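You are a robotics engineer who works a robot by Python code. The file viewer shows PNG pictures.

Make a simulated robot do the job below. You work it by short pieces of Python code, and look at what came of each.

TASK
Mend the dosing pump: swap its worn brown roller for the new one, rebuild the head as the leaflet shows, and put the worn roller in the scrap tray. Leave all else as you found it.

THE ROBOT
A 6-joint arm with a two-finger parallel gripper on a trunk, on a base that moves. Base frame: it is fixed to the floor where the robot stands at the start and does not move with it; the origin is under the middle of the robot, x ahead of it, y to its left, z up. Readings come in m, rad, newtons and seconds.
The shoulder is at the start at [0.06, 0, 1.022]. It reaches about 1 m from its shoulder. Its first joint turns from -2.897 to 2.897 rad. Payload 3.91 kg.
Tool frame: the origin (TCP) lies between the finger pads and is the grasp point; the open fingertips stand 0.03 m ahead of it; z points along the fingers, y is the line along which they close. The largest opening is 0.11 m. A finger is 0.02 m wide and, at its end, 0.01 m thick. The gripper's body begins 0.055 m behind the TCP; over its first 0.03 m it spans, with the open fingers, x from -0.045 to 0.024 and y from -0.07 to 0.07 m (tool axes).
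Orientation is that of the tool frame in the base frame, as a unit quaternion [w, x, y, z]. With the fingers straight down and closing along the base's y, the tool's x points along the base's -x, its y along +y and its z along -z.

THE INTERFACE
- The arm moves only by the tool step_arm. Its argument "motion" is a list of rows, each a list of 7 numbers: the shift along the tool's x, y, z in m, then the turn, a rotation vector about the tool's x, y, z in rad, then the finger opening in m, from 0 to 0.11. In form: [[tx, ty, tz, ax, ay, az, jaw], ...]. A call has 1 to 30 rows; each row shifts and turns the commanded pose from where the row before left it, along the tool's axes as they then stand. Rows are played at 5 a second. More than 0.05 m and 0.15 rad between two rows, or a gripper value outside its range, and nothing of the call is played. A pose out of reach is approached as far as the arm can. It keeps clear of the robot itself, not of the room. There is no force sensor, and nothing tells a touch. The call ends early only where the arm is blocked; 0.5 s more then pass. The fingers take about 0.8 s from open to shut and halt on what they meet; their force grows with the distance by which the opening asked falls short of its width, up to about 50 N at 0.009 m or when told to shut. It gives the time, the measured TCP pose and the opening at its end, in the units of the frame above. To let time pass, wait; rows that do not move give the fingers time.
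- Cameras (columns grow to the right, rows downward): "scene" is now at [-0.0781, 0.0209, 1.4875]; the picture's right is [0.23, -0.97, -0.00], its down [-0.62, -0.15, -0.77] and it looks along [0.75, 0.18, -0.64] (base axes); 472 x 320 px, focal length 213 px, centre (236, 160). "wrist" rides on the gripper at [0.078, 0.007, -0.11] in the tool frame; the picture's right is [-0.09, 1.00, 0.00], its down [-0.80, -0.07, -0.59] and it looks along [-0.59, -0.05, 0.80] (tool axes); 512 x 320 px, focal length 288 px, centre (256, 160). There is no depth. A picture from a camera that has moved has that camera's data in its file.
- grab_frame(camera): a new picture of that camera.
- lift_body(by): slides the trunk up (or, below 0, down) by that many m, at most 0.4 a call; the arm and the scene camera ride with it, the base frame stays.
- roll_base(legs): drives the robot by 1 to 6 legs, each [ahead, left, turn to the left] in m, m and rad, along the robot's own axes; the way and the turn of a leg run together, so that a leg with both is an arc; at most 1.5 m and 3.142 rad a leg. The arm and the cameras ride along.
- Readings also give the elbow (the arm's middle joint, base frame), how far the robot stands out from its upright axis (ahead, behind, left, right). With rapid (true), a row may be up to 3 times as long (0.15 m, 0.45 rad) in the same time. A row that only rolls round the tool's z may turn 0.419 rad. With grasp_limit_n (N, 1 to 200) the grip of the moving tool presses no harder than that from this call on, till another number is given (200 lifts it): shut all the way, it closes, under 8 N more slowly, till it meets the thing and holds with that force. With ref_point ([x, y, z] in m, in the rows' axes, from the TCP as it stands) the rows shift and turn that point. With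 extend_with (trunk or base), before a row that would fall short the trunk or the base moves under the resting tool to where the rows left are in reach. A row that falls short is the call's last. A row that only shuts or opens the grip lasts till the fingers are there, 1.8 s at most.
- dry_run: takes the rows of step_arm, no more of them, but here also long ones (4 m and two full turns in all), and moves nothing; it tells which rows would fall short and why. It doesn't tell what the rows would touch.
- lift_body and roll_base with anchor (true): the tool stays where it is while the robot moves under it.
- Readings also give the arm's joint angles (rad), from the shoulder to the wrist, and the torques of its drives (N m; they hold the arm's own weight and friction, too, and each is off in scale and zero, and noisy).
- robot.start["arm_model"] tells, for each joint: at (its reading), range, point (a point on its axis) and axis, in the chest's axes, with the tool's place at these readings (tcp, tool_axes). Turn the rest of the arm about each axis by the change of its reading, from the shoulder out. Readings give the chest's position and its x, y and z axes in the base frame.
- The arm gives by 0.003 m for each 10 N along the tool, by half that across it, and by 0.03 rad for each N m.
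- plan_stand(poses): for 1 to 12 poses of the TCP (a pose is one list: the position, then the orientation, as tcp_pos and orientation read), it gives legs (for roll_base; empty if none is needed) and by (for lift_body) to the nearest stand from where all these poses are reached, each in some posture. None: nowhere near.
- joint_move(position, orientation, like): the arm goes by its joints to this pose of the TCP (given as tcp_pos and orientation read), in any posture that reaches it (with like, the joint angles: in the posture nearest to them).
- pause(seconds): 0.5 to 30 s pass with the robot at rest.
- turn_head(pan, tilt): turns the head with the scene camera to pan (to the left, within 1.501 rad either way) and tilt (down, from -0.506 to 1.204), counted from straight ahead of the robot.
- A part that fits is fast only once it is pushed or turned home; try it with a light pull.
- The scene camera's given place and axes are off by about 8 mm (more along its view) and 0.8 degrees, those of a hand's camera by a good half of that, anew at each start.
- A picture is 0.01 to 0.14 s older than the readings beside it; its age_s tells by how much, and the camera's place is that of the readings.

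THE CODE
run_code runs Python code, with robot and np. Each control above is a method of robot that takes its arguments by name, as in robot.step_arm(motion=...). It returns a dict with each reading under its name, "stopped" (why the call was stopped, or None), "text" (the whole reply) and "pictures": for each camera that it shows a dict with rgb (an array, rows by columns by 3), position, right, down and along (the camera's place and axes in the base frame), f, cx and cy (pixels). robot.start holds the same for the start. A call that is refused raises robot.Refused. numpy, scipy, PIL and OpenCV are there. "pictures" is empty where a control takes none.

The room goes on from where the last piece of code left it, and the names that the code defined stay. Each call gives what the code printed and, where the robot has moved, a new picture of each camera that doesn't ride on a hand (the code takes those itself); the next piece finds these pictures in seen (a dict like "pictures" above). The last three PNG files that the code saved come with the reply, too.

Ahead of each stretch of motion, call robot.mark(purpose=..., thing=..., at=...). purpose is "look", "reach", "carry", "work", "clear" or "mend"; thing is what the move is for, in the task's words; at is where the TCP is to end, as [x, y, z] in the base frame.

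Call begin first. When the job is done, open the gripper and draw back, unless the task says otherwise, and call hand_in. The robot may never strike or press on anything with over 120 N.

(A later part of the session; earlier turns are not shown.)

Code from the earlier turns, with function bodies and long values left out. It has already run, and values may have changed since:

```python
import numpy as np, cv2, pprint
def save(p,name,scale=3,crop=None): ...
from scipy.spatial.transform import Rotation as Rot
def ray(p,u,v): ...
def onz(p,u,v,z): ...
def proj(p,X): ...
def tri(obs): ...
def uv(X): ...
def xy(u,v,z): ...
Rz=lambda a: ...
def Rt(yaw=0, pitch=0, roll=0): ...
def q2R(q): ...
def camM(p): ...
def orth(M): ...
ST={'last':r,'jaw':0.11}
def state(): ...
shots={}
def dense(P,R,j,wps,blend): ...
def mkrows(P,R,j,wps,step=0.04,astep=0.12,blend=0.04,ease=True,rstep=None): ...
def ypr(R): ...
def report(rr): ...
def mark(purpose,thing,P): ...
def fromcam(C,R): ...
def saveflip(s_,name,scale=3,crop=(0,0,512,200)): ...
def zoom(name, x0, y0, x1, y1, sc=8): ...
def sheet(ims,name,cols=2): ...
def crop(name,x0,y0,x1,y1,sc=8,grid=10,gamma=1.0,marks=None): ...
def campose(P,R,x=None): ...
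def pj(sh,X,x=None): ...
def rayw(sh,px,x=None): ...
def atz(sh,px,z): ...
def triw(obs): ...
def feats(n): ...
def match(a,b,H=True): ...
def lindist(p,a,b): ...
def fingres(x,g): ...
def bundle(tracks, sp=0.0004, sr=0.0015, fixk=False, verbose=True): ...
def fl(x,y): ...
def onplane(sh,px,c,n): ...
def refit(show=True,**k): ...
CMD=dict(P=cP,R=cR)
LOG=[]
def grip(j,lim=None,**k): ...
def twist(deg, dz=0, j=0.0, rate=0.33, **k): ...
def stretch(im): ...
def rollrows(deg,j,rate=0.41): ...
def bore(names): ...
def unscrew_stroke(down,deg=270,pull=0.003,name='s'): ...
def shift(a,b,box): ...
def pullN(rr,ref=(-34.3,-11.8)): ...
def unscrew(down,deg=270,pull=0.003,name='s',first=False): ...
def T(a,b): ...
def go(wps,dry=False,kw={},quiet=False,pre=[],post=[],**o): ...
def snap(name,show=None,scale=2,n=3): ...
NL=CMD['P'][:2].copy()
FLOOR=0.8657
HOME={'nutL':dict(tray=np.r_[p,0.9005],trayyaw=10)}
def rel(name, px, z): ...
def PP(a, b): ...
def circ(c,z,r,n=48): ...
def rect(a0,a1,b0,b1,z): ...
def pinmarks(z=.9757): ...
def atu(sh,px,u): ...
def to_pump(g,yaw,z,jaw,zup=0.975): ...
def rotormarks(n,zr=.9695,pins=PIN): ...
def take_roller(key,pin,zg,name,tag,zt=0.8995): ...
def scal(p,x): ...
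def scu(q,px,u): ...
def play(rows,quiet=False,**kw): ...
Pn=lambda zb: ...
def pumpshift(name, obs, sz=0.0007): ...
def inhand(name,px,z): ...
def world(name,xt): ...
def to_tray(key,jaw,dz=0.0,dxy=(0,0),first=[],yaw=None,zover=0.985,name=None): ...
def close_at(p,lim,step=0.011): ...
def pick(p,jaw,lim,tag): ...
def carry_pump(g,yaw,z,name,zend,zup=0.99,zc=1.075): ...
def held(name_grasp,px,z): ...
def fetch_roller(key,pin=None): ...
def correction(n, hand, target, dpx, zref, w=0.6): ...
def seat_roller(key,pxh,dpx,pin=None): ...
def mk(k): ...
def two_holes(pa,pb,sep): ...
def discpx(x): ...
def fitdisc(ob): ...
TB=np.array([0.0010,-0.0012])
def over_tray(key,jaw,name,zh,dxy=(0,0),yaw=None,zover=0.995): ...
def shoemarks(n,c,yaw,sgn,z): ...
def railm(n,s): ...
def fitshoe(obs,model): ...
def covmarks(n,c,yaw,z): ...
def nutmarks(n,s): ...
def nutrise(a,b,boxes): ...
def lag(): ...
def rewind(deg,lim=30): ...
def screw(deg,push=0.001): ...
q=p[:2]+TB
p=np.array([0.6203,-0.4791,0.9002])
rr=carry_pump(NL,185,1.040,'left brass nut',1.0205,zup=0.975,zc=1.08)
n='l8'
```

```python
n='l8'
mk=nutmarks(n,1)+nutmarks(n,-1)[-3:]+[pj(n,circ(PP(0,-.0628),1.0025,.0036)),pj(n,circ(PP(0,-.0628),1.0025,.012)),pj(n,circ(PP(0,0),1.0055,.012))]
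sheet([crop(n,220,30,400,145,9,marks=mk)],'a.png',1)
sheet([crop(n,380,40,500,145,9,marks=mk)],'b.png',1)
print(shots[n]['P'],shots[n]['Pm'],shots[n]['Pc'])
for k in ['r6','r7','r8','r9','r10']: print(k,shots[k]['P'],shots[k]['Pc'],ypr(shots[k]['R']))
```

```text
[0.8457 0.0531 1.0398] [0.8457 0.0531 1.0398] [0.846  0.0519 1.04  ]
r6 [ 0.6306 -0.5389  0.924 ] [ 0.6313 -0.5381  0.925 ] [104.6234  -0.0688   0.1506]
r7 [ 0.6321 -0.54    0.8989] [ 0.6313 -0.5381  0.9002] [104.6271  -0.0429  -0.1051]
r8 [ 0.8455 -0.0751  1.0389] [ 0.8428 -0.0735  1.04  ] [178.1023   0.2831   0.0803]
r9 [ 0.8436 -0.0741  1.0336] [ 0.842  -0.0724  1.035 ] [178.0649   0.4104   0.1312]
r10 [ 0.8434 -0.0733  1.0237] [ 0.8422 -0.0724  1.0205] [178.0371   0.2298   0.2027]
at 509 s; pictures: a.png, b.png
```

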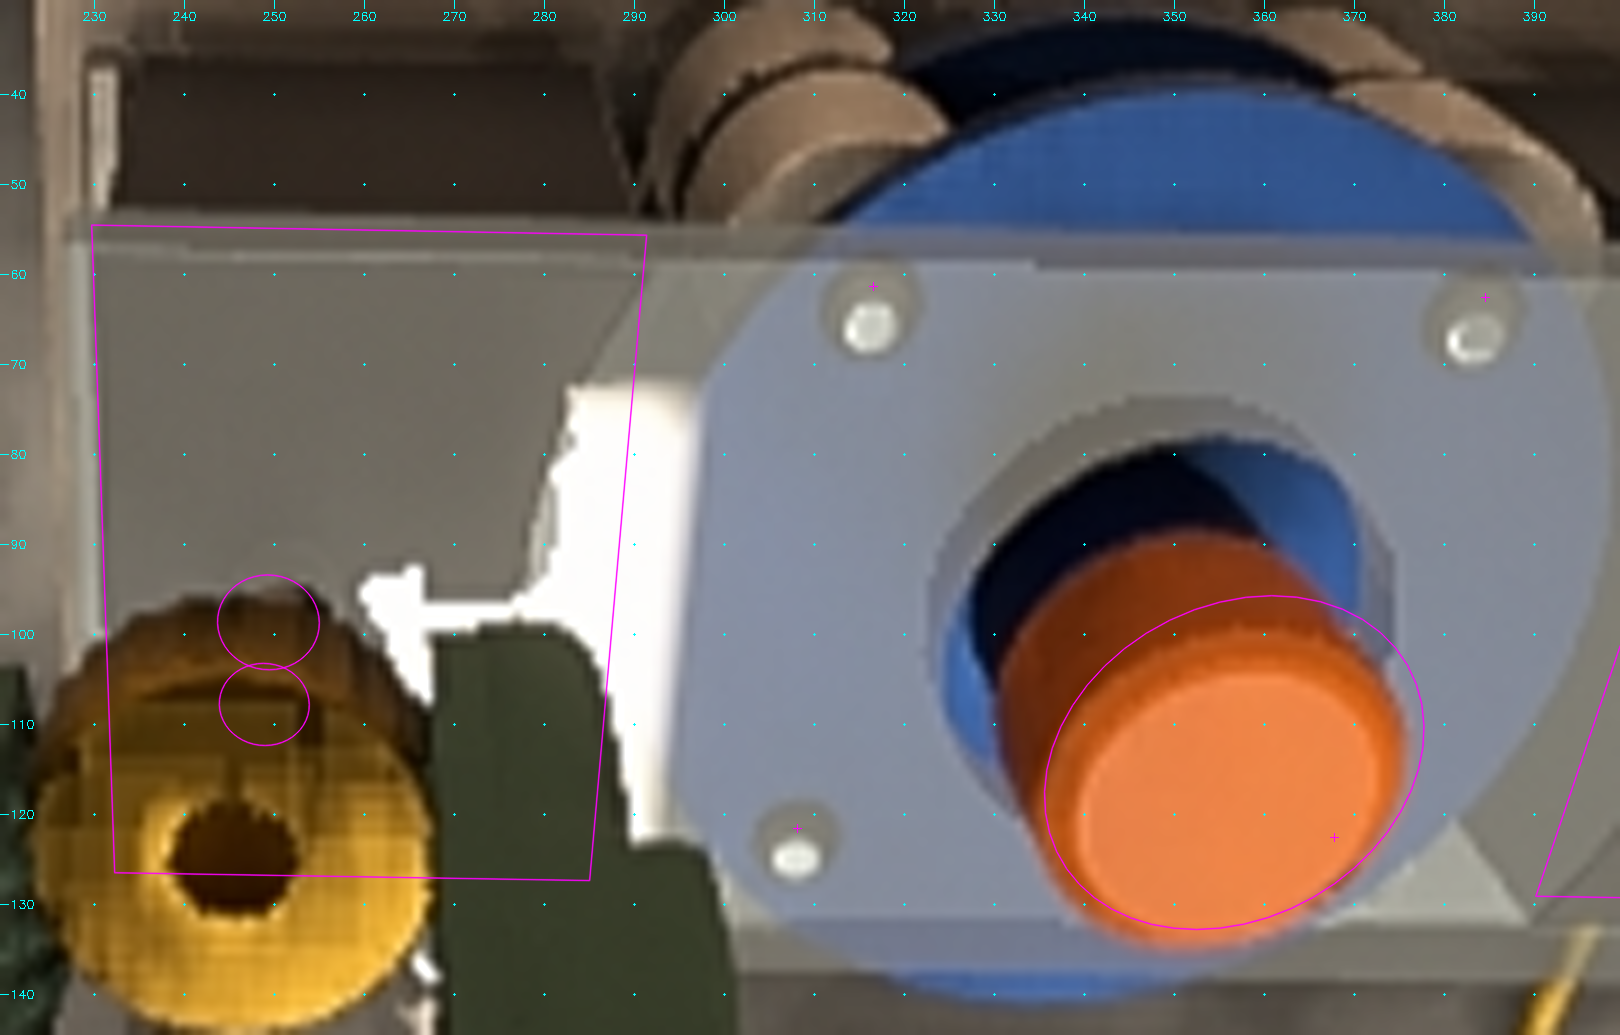

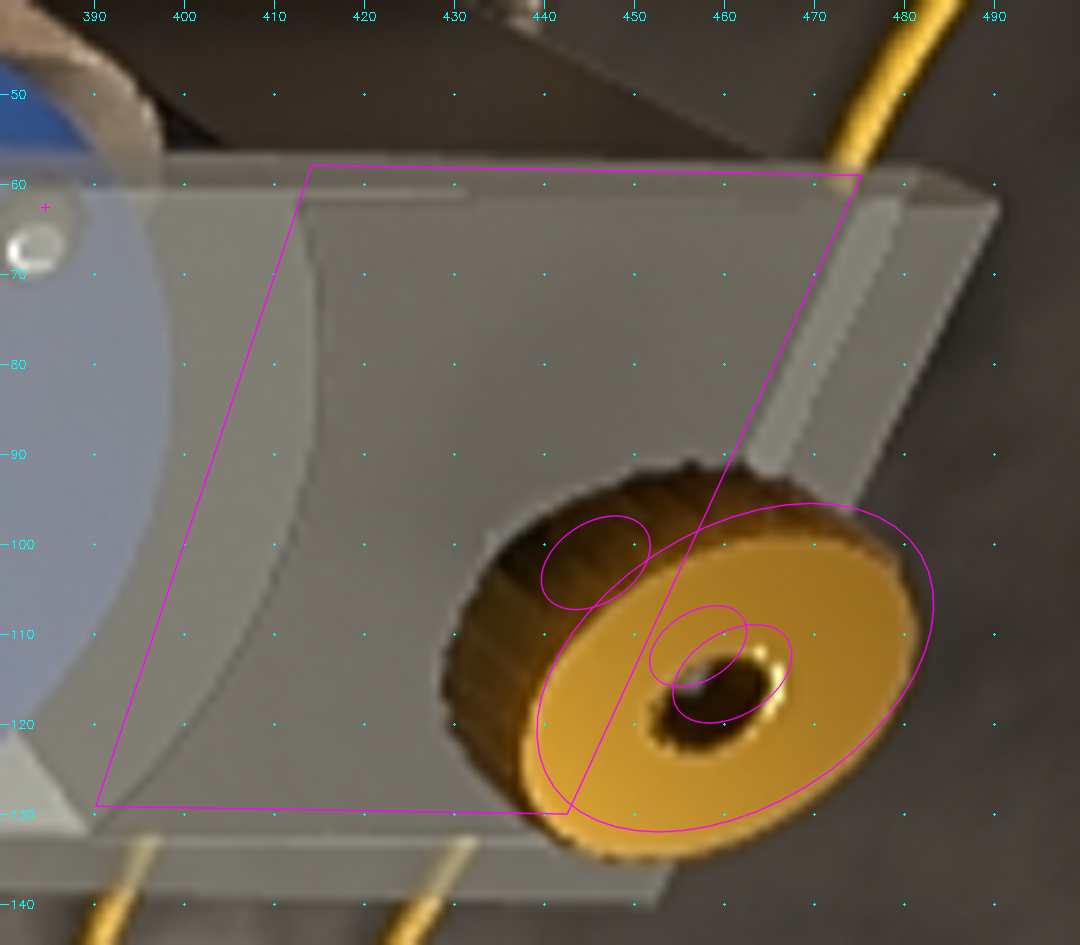

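```python
c=[k for k in shots if 'P' in shots[k] and np.linalg.norm(shots[k]['P'][:2]-NL)<0.005 and abs((ypr(shots[k]['R'])[0]+175+180)%360-180)<3]
for k in c: print(k,shots[k]['P'],ypr(shots[k]['R']))
cc=[k for k in c if k!='l8'][-2:]
sheet([crop(k,220,40,400,160,5,marks=nutmarks(k,1)) for k in cc+['l8','r9']],'a.png',2)
```

```text
n8 [0.8464 0.0521 1.022 ] [-174.8441    0.3774    0.0843]
n9 [0.8464 0.0521 1.022 ] [-174.9219    0.3793    0.077 ]
s3b [0.8452 0.0515 1.0228] [-174.767     0.682     0.1392]
s3c [0.8452 0.0515 1.0228] [-174.7293    0.6728    0.1304]
s4b [0.8462 0.0521 1.023 ] [-174.8912    0.369     0.1758]
s5b [0.8461 0.052  1.0264] [-174.7775    0.5555   -0.0919]
l8 [0.8457 0.0531 1.0398] [-175.0081   -0.1491    0.1257]
at 509 s; pictures: a.png
```

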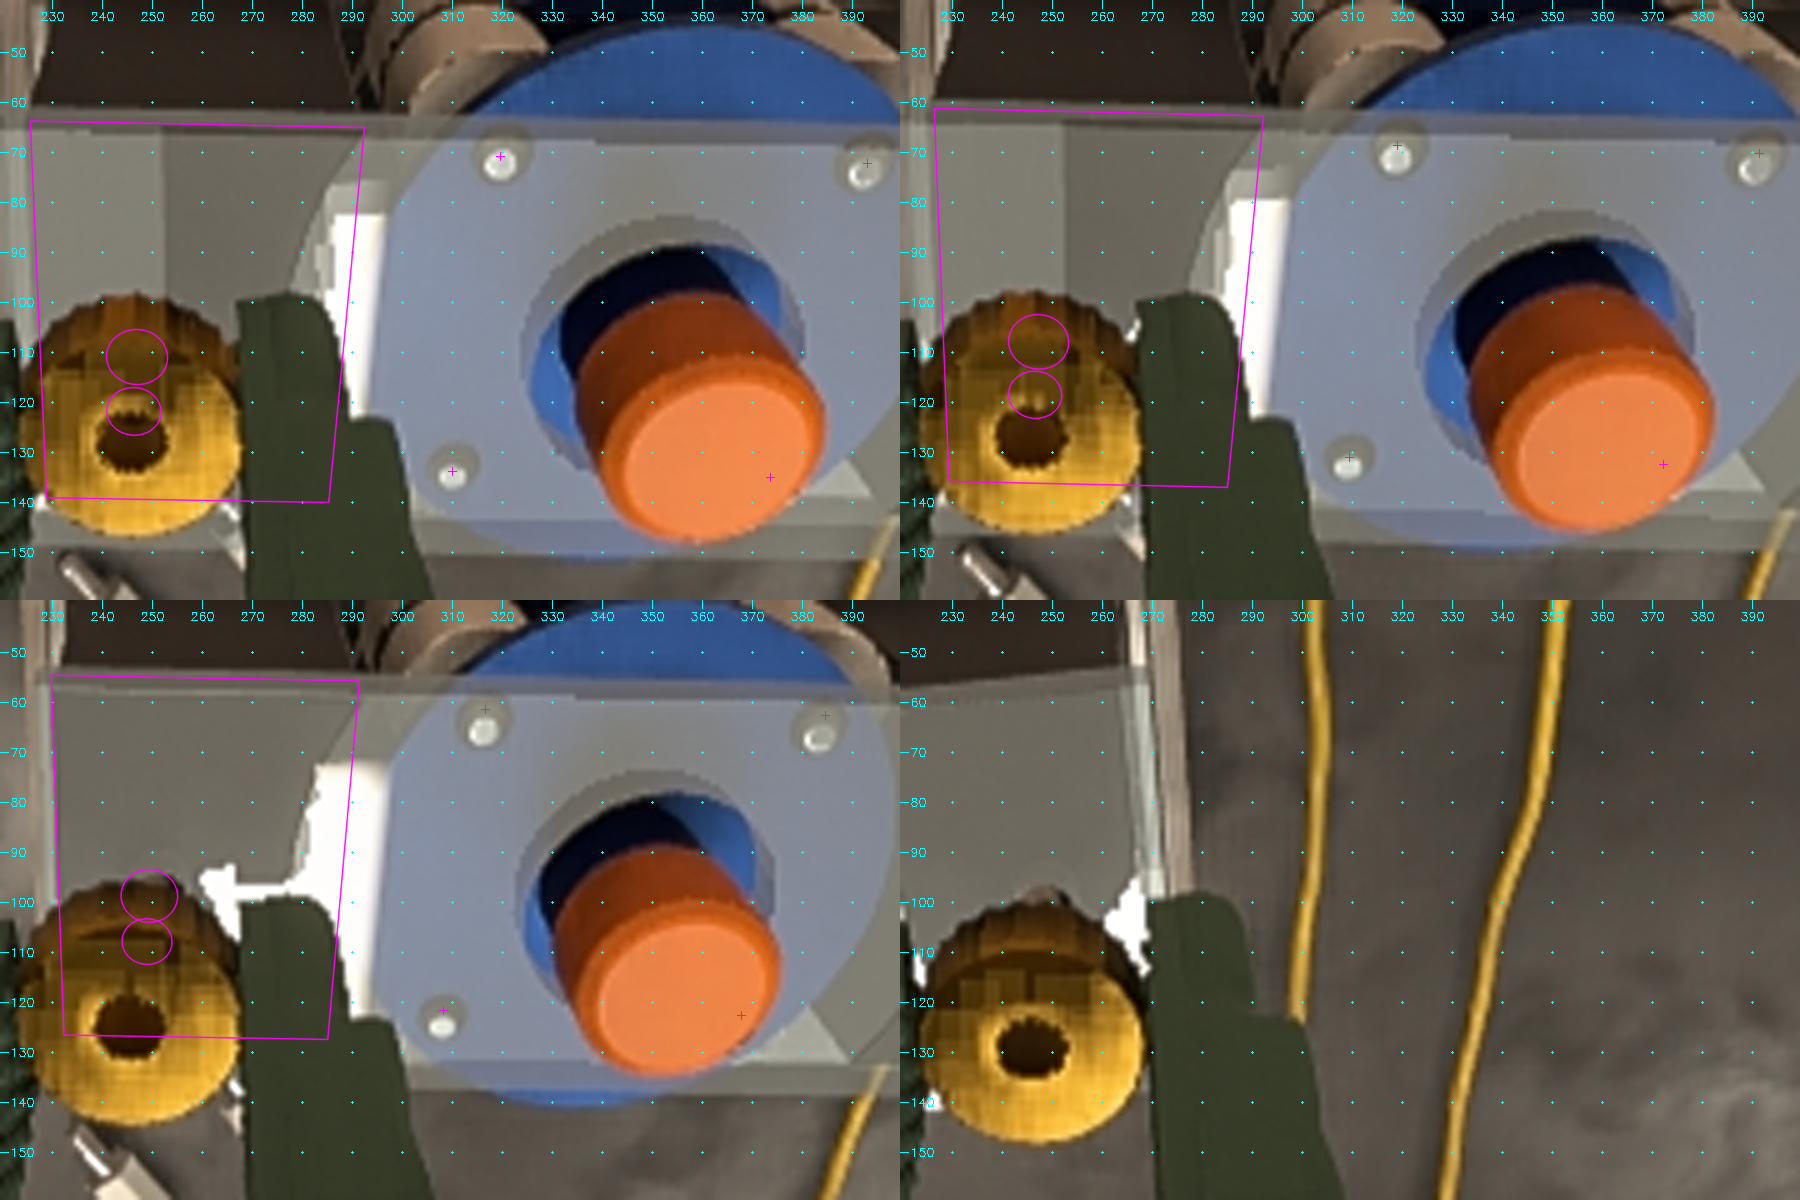

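```python
def blob(n,c,r=4,dark=False):
    g=cv2.cvtColor(shots[n]['rgb'],cv2.COLOR_RGB2GRAY).astype(float)
    c=np.array(c,float)
    for _ in range(4):
        yy,xx=np.mgrid[:g.shape[0],:g.shape[1]]
        m=(xx-c[0])**2+(yy-c[1])**2<=r*r
        v=-g[m] if dark else g[m]
        lo,hi=np.percentile(v,15),np.percentile(v,85)
        w=np.clip((v-lo)/(hi-lo)-.25,0,.5)
        c=np.array([(xx[m]*w).sum(),(yy[m]*w).sum()])/w.sum()
    return c
def rel(n,pins,hole,dz):
    P=[blob(n,p,4.2) for p in pins];h=blob(n,hole,8.5,True)
    X=np.array([atz(n,p,.9755)[:2] for p in P])
    H=atz(n,h,shots[n]['P'][2]-dz)[:2]
    print(n,np.round(P,1).tolist(),np.round(h,1),'nut-pins',np.round((H-X)*1e3,2).tolist(),'inhand',np.round(inhand(n,h,shots[n]['P'][2]-dz)*1e3,2))
    return H-X
A=rel('s4b',[(319.5,72.2),(309.8,134.7),(392.5,74)],(245.8,127.7),.0177)
A2=rel('s5b',[(318.8,71),(309,132.8),(390.3,73)],(245.8,127.3),.0177)
C=rel('l8',[(316.3,65.8),(307.9,124.8),(383.3,67)],(245.4,125.2),.0172)
print((A-C)*1e3,(A2-C)*1e3)
```

```text
s4b [[319.6, 72.5], [310.0, 135.0], [392.5, 74.3]] [246.1 127.4] nut-pins [[-19.01, 42.01], [23.32, 41.1], [-17.83, 84.33]] inhand [ 0.    0.23 17.7 ]
s5b [[318.7, 71.3], [309.0, 133.1], [390.5, 73.4]] [246.1 126.3] nut-pins [[-17.88, 41.89], [24.58, 40.9], [-16.67, 84.26]] inhand [ 0.67  0.29 17.69]
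l8 [[316.2, 65.9], [307.9, 124.9], [383.3, 67.3]] [245.7 124.5] nut-pins [[-15.4, 43.18], [26.88, 42.32], [-14.32, 85.49]] inhand [ 2.04  0.26 17.21]
[[-3.6099 -1.1743]
 [-3.5567 -1.2262]
 [-3.5088 -1.1587]] [[-2.4789 -1.2905]
 [-2.304  -1.422 ]
 [-2.353  -1.2239]]
at 509 s; pictures: none, as the robot has not moved
```

```python
g=CMD['P'][:2]+np.array([-0.0028,-0.0011])
rr=go([([*g,1.035],None)],step=0.005)
snap('l9')
C=rel('l9',[(317,66),(308,126),(386,67)],(245.6,124.6),.0172)
print((A-C)*1e3,(A2-C)*1e3,pullN(rr))
sheet([crop(k,220,40,400,160,5,marks=nutmarks(k,1)) for k in ['l9','s4b']],'a.png',2)
```

```text
P [0.845  0.0493 1.0346] ypr [-175.02   -0.28    0.02] m-c [ 1.8 -1.5 -0.4] [ 0.1 -4.9 -0.3] w 0.0232 t 510.9 q7 -2.834 tau [0.28, -34.21, 0.46, -12.14, -0.75, 0.05, 0.19]
l9 [[317.3, 68.2], [303.6, 125.4], [380.6, 65.9]] [245.8 124.3] nut-pins [[-15.62, 42.79], [24.25, 38.13], [-16.92, 81.15]] inhand [ 2.16  0.34 17.21]
[[-3.3878 -0.7781]
 [-0.9268  2.9669]
 [-0.9055  3.175 ]] [[-2.2567 -0.8944]
 [ 0.3259  2.7712]
 [ 0.2503  3.1098]] 0.12860980523841906
at 511 s; pictures: scene, a.png
```

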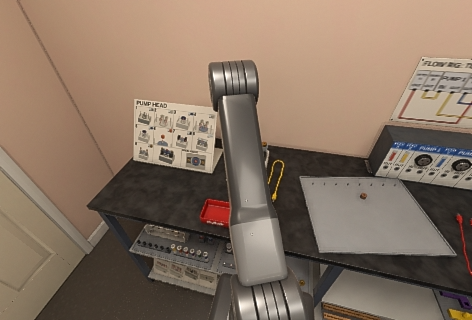

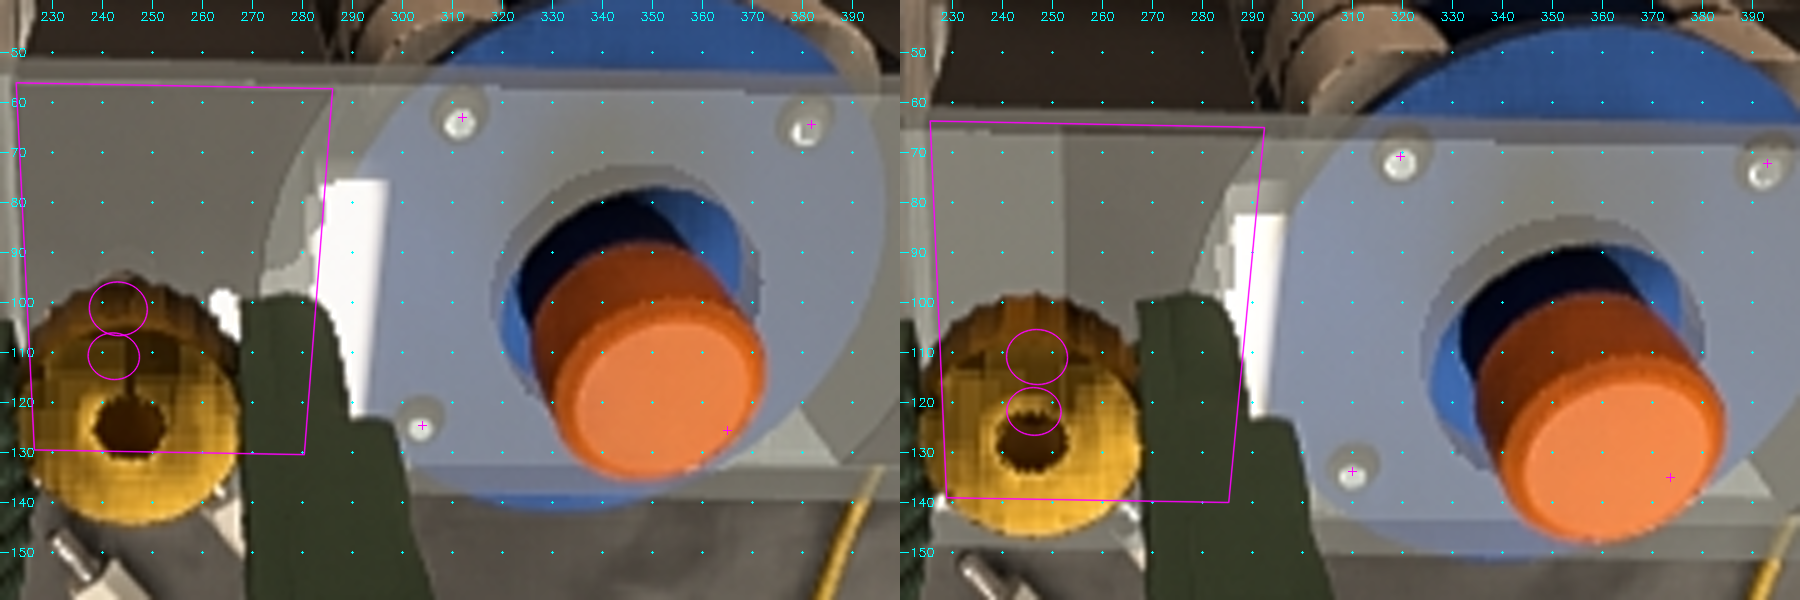

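```python
g=CMD['P'][:2]+np.array([-0.0006,0.0026])
rr=go([([*g,1.0342],None)],step=0.004)
snap('l10')
n='l10'
pp=[p[0] if np.ndim(p)>1 else p for p in nutmarks(n,1)[:4]]
print(pp)
def relp(n,hole=(245.7,124.5),dz=.0172):
    pp=[np.ravel(p) for p in nutmarks(n,1)[:4]]
    pp=sorted(pp,key=lambda p:p[0]+p[1]*0.01)
    a=[p for p in pp if p[0]<340 and p[1]<100][0];b=[p for p in pp if p[0]<340 and p[1]>100][0];c=[p for p in pp if p[0]>340 and p[1]<100][0]
    return rel(n,[a+[0,2],b+[0,1.5],c+[-1,2]],hole,dz)
C=relp(n)
print((A-C)*1e3,(A2-C)*1e3,pullN(rr))
sheet([crop(k,220,40,400,160,5,marks=nutmarks(k,1)) for k in ['l10','s4b']],'a.png',2)
```

```text
P [0.8439 0.0521 1.0343] ypr [-174.99   -0.18    0.11] m-c [ 1.4 -1.3  0.1] [-1.7 -3.3  0.2] w 0.0232 t 511.4 q7 -2.829 tau [-0.23, -34.94, 0.78, -11.94, -0.79, -0.08, 0.28]
[array([369.2723, 124.3047]), array([308.0158, 123.2564]), array([386.8251,  62.634 ]), array([316.7788,  61.3326])]
l10 [[316.5, 64.4], [308.0, 125.7], [386.4, 65.9]] [245.8 124.6] nut-pins [[-18.19, 42.08], [24.33, 41.27], [-17.15, 84.67]] inhand [ 2.01  0.28 17.21]
[[-0.8212 -0.075 ]
 [-1.0033 -0.1751]
 [-0.6779 -0.3371]] [[ 0.3098 -0.1913]
 [ 0.2494 -0.3709]
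 [ 0.478  -0.4024]] 0.8032236400268634
at 511 s; pictures: scene, a.png
```

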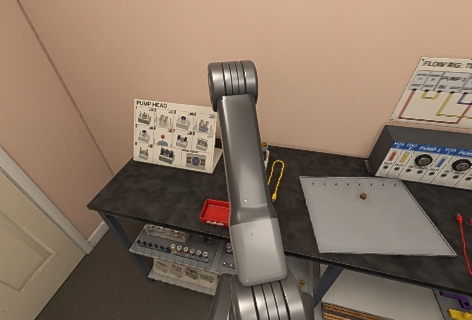

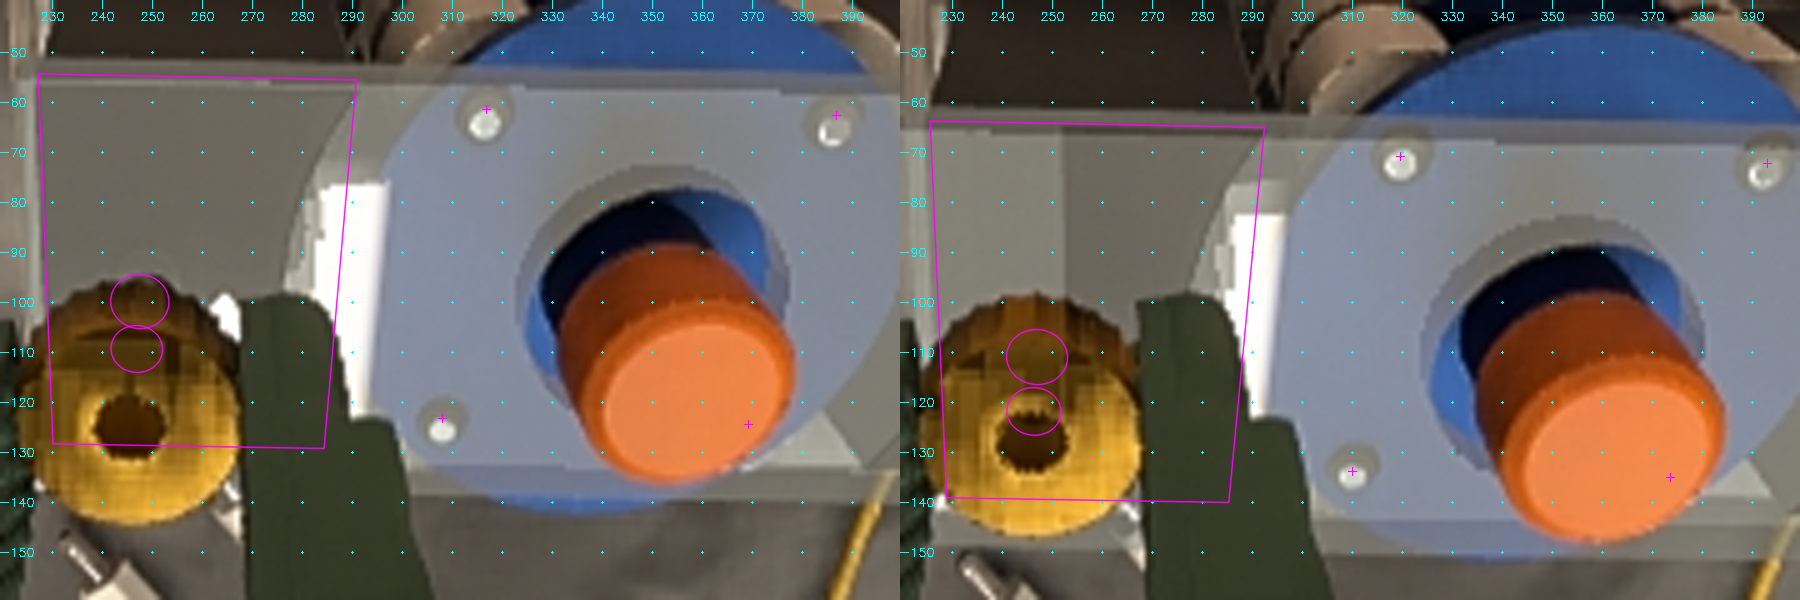

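```python
g=CMD['P'][:2]+np.array([-0.0003,-0.0001])
rr=go([([*g,1.0275],None)],step=0.004)
f=pullN(rr);print(f)
if f>-3.5:
    rr=go([([*g,1.0208],None)],step=0.003);print(pullN(rr))
snap('l11')
C=relp('l11');print((A-C)*1e3)
sheet([crop(k,220,40,400,160,5,marks=nutmarks(k,1)) for k in ['l11','s4b']],'a.png',2)
sheet(bore(['l10','l11','s4b']),'b.png',3)
```

```text
P [0.843  0.0514 1.0266] ypr [-175.06   -0.28    0.09] m-c [ 0.7 -1.9 -0.9] [-1.1 -5.1 -1. ] w 0.0232 t 512.3 q7 -2.829 tau [0.65, -33.86, 0.97, -11.01, -0.77, 0.64, 0.2]
-1.0181329751511061
P [0.8428 0.0504 1.0237] ypr [-175.03    0.1     0.25] m-c [ 0.6 -2.9  2.9] [-4.4  1.4 -0.6] w 0.0232 t 513.2 q7 -2.829 tau [-0.72, -27.92, 0.08, -7.12, -0.06, 0.37, 0.12]
-10.21289456010745
l11 [[319.4, 69.3], [310.1, 132.6], [392.5, 70.9]] [245.9 124.1] nut-pins [[-18.27, 41.97], [24.13, 41.16], [-17.13, 84.32]] inhand [ 2.31  0.38 17.2 ]
[[-0.7373  0.0346]
 [-0.8117 -0.0616]
 [-0.7007  0.0074]]
at 513 s; pictures: scene, a.png, b.png
```

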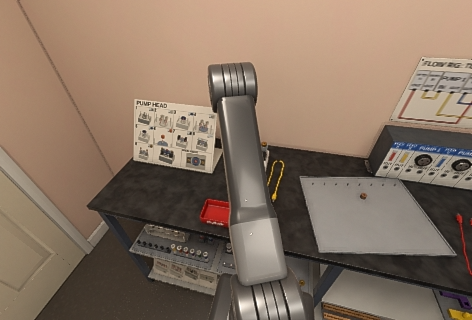

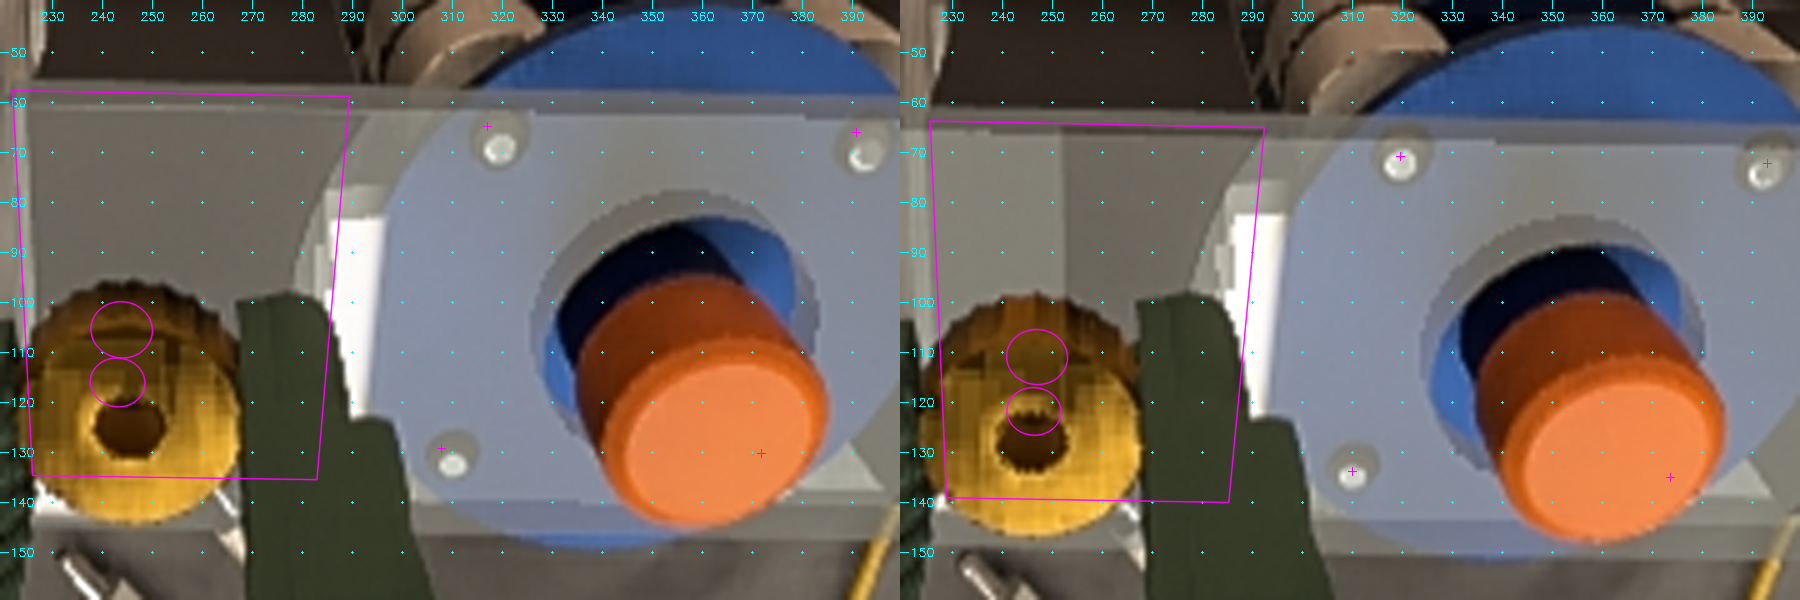

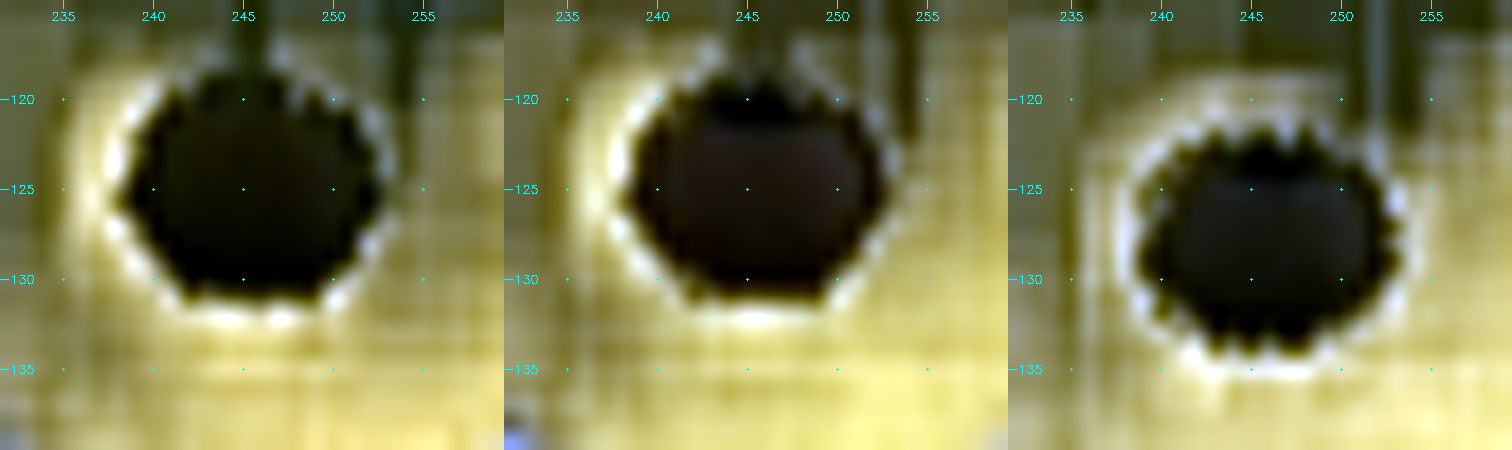

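```python
def play_ref(rows,c,**kw):
    c=np.array(c,float)
    rr=robot.step_arm(motion=rows,ref_point=[float(x) for x in c],**kw);ST['last']=rr;ST['jaw']=rows[-1][6]
    for rw in rows:
        X=CMD['P']+CMD['R']@(c+np.array(rw[:3]));CMD['R']=CMD['R']@Rot.from_rotvec(rw[3:6]).as_matrix();CMD['P']=X-CMD['R']@c
    if rr['stopped']: print('STOPPED',rr['text'])
    P,R,_,_=state();LOG.append((P,R,dict(CMD),rr['joint angles'],rr['joint torques'],rr['width']))
    print('P',P,'ypr',np.round(ypr(R),2),'m-c',np.round((P-CMD['P'])*1e3,1),'w',rr['width'],'t',rr['clock'],'q7',rr['joint angles'][6],'tau',rr['joint torques'])
    return rr
mark('work','left brass nut',[0.8448,0.0533,1.0215])
try:
    rr=play_ref([[0,0,-0.0007,0,0,0,0]]+rollrows(-270,0,rate=0.38),[0.0019,0.0001,0])
    print(pullN(rr),lag(),CMD['P'])
    snap('v1b')
    sheet(bore(['l11','v1b']),'b.png',2)
    sheet([crop('v1b',100,0,400,200,4,marks=nutmarks('v1b',1))],'a.png',1)
except robot.Refused as e: print('refused',e)
```

```text
P [0.8452 0.0493 1.0223] ypr [-84.55   0.06   0.16] m-c [ 0.9 -2.2  0.8] w 0.0232 t 516.6 q7 1.869 tau [0.82, -31.73, 0.65, -9.1, -0.62, 0.24, 0.18]
-4.661182001343181 0.4466168353406852 [0.8442 0.0515 1.0215]
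at 517 s; pictures: scene, b.png, a.png
```

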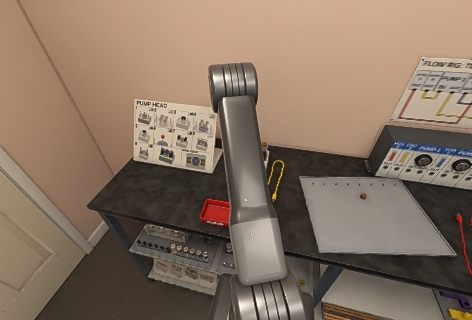

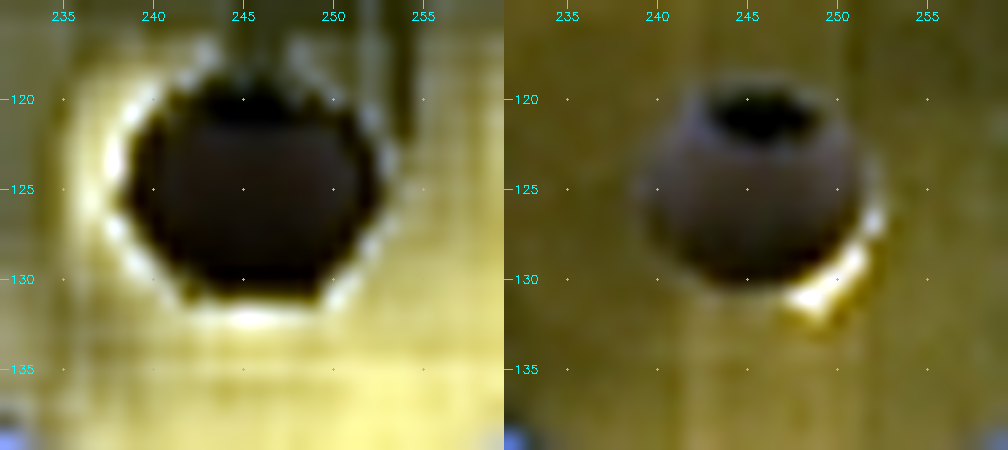

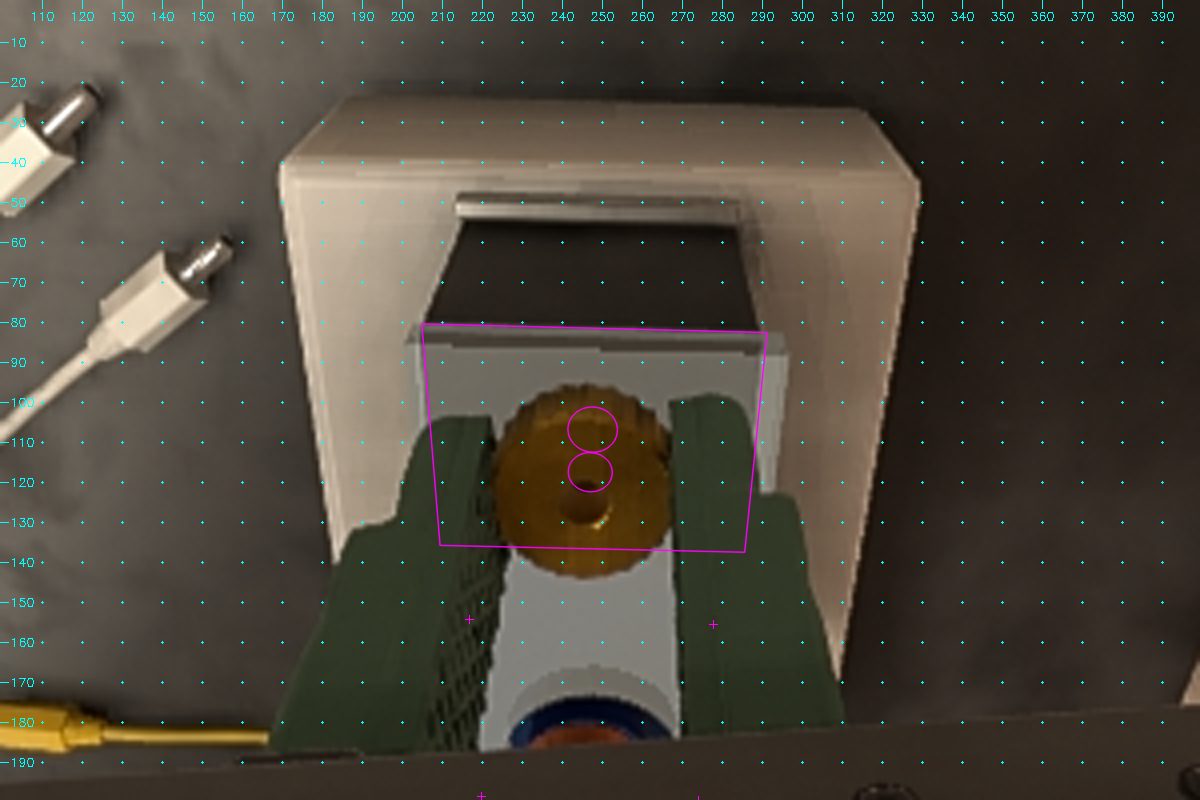

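```python
tgt=np.array([0.8447,0.0533,1.0228])
d=CMD['R'].T@(tgt-CMD['P'])
rr=play([[0,0,float(d[2]),0,0,0,0.034],[float(d[0]),float(d[1]),0,0,0,0,0.034]]+rollrows(270,0.034)+[[0,0,0,0,0,0,0]],grasp_limit_n=30)
snap('v2a')
assert rr['width']<0.0255
rr=screw(270,push=0.0009);print(pullN(rr),lag())
snap('v2b')
rr=rewind(270);print(rr['width'])
rr=screw(270,push=0.0008);print(pullN(rr),lag())
snap('v3b')
sheet(bore(['v1b','v2b','v3b']),'b.png',3)
sheet([crop(k,200,80,300,170,6,grid=0) for k in ['v2a','v2b','v3b']],'a.png',3)
```

```text
P [0.8454 0.0531 1.0217] ypr [-174.97    0.06    0.24] m-c [ 0.7 -0.2 -1.1] [-4.3  0.7  0.5] w 0.0232 t 520.8 q7 -2.829 tau [0.59, -32.54, 0.38, -9.11, -0.7, 0.86, 0.24]
P [0.8443 0.0519 1.0212] ypr [-85.04  -0.06  -0.03] m-c [-0.4 -1.4 -0.7] [ 1.   0.6 -0.7] w 0.0232 t 524.0 q7 1.878 tau [1.27, -34.7, 0.62, -12.11, -1.07, -0.14, 0.11]
0.6514439220953715 -0.038984100029727464
0.0232
P [0.8439 0.0528 1.0206] ypr [-85.07  -0.11   0.01] m-c [-0.8 -0.5 -0.5] [ 1.9  0.1 -1.2] w 0.0232 t 531.7 q7 1.88 tau [1.34, -34.31, 0.37, -12.35, -1.19, -0.31, 0.14]
0.38045668233714397 -0.0691875234778095
at 532 s; pictures: scene, b.png, a.png
```

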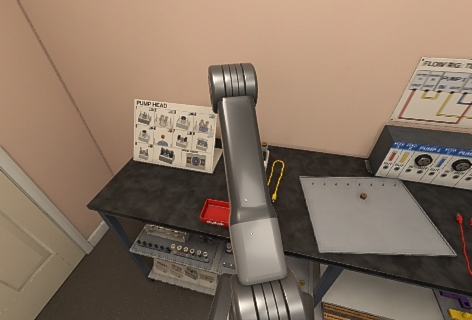

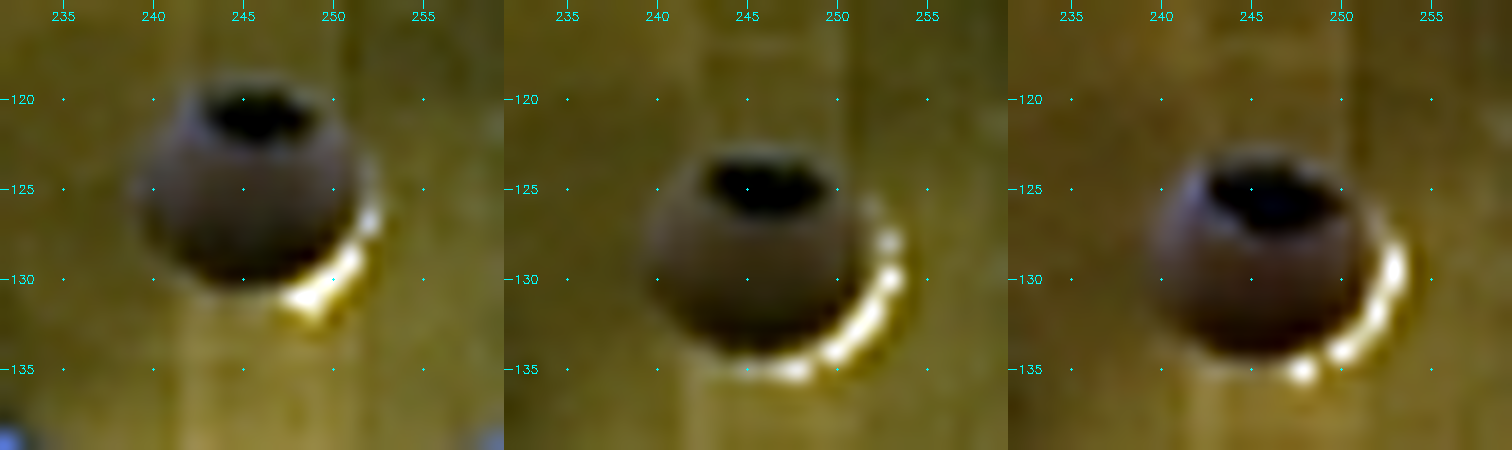

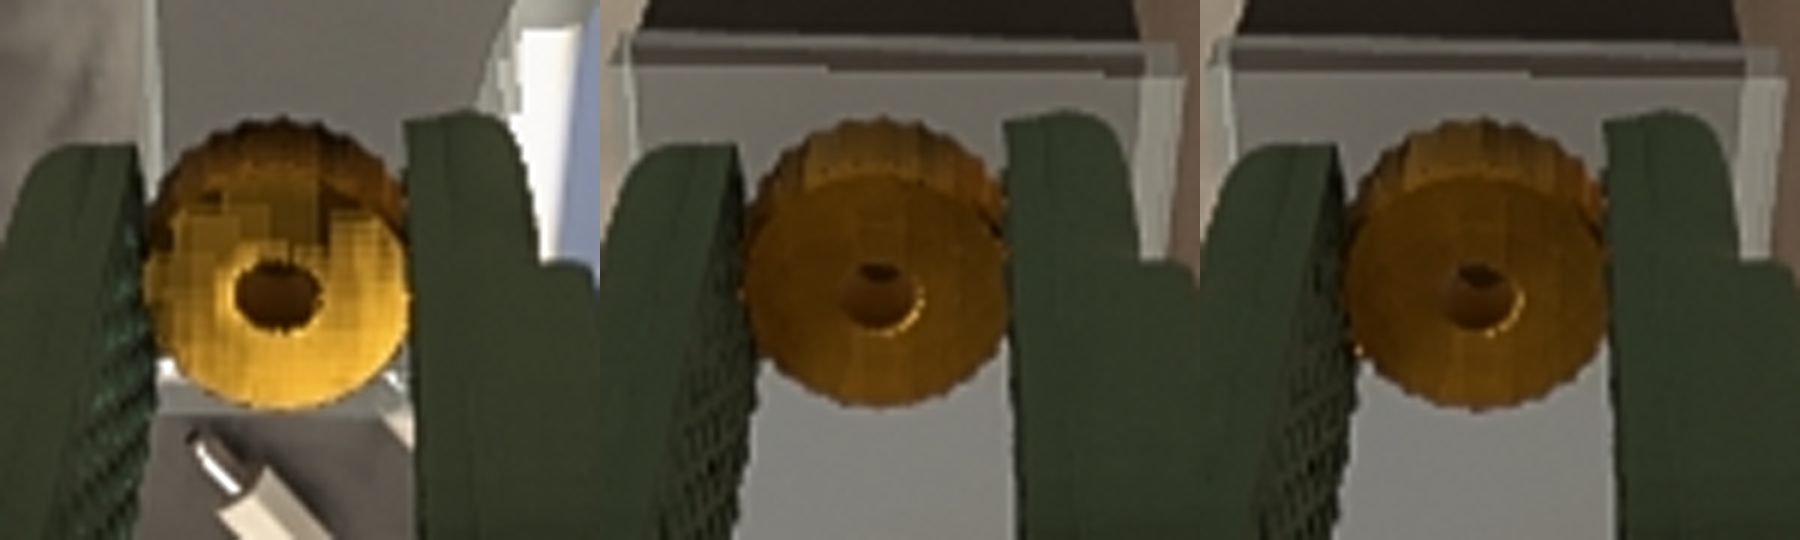

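```python
rr=rewind(270);print(rr['width'])
rr=screw(270,push=0.0007);print(pullN(rr),lag())
snap('v4b')
if rr['joint torques'][6]<0.4 and rr['width']<0.0238:
    rr=rewind(225,lim=25);print(rr['width'])
    snap('v5a')
    rr=screw(155,push=0.0003);print(pullN(rr),lag())
    snap('v5b')
    sheet(bore(['v4b','v5a','v5b']),'b.png',3)
    sheet([crop(k,200,80,300,170,6,grid=0) for k in ['v4b','v5a','v5b']],'a.png',3)
```

```text
0.0232
P [0.8449 0.0519 1.0198] ypr [-84.89  -0.03  -0.23] m-c [ 0.2 -1.4 -0.6] [0.2 4.1 1.9] w 0.0232 t 539.4 q7 1.878 tau [1.74, -35.9, 0.85, -13.08, -1.49, 0.06, 0.19]
2.6326393552719956 0.10816212179778846
0.0233
P [0.8459 0.0518 1.0193] ypr [-14.31  -0.01  -0.11] m-c [ 1.2 -1.5 -0.8] [-1.9  0.6 12.1] w 0.0236 t 545.9 q7 0.644 tau [0.84, -33.6, 0.41, -11.88, -0.75, 0.18, 0.53]
-0.721961047683004 0.6926832969294584
at 546 s; pictures: scene, b.png, a.png
```

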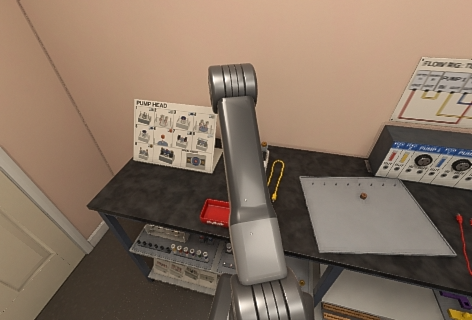

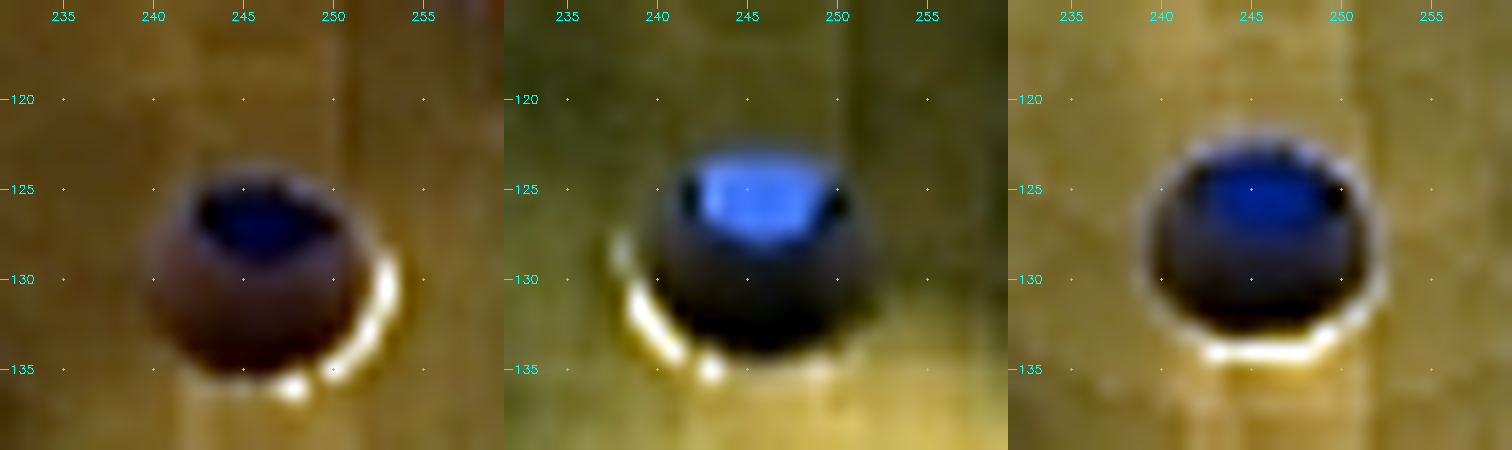

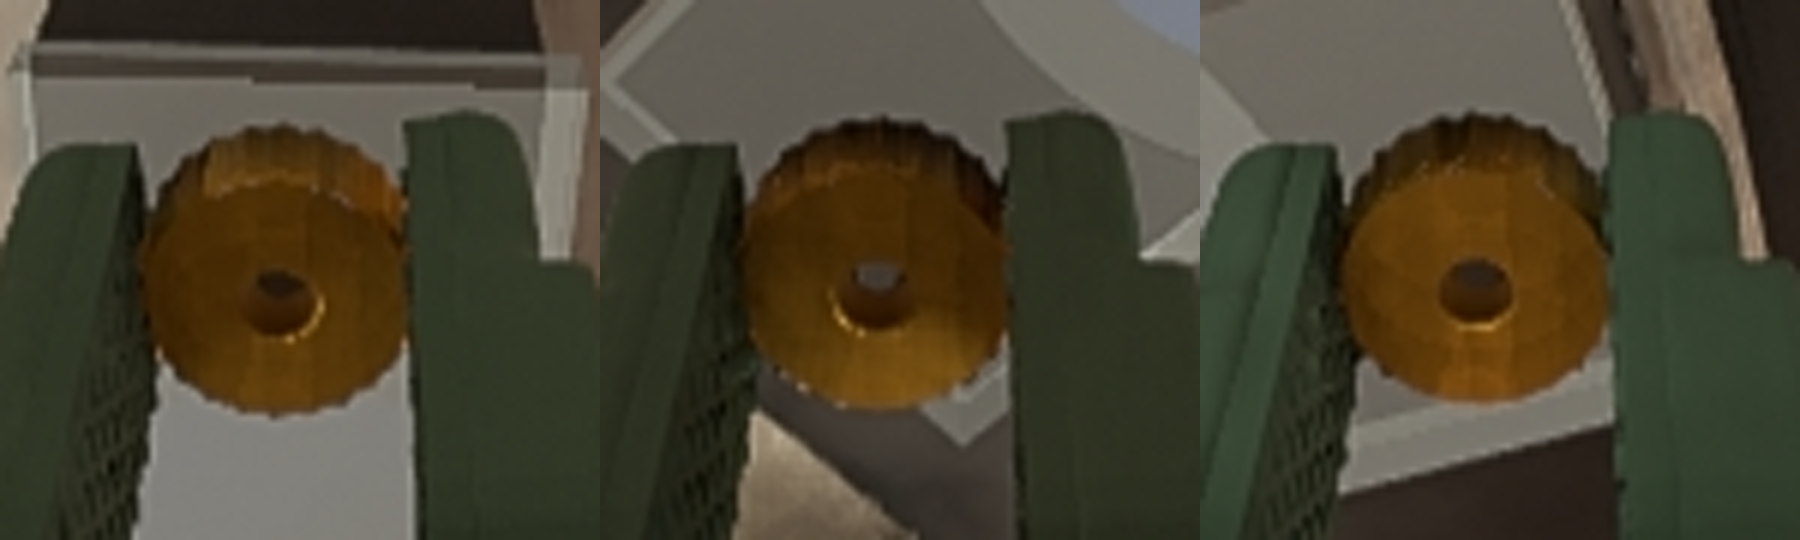

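```python
rr=screw(24,push=0);print(pullN(rr),lag())
snap('v5c')
sheet(bore(['n1','v5b','v5c']),'b.png',3)
sheet([crop(k,200,80,300,170,6,grid=0) for k in ['n1','v5b','v5c']],'a.png',3)
print(ypr(shots['n1']['R']),shots['n1']['P'])
```

```text
P [0.8453 0.0516 1.02  ] ypr [-38.9    0.12  -0.13] m-c [ 0.6 -1.7 -0.1] [-3.1 -0.2  1.7] w 0.0251 t 547.1 q7 1.073 tau [0.71, -34.68, 0.5, -11.59, -0.72, -0.03, 0.26]
0.2800537273337833 0.09552240141199551
[-54.9628  -0.0315  -0.3146] [0.8462 0.0519 1.0181]
at 547 s; pictures: scene, b.png, a.png
```

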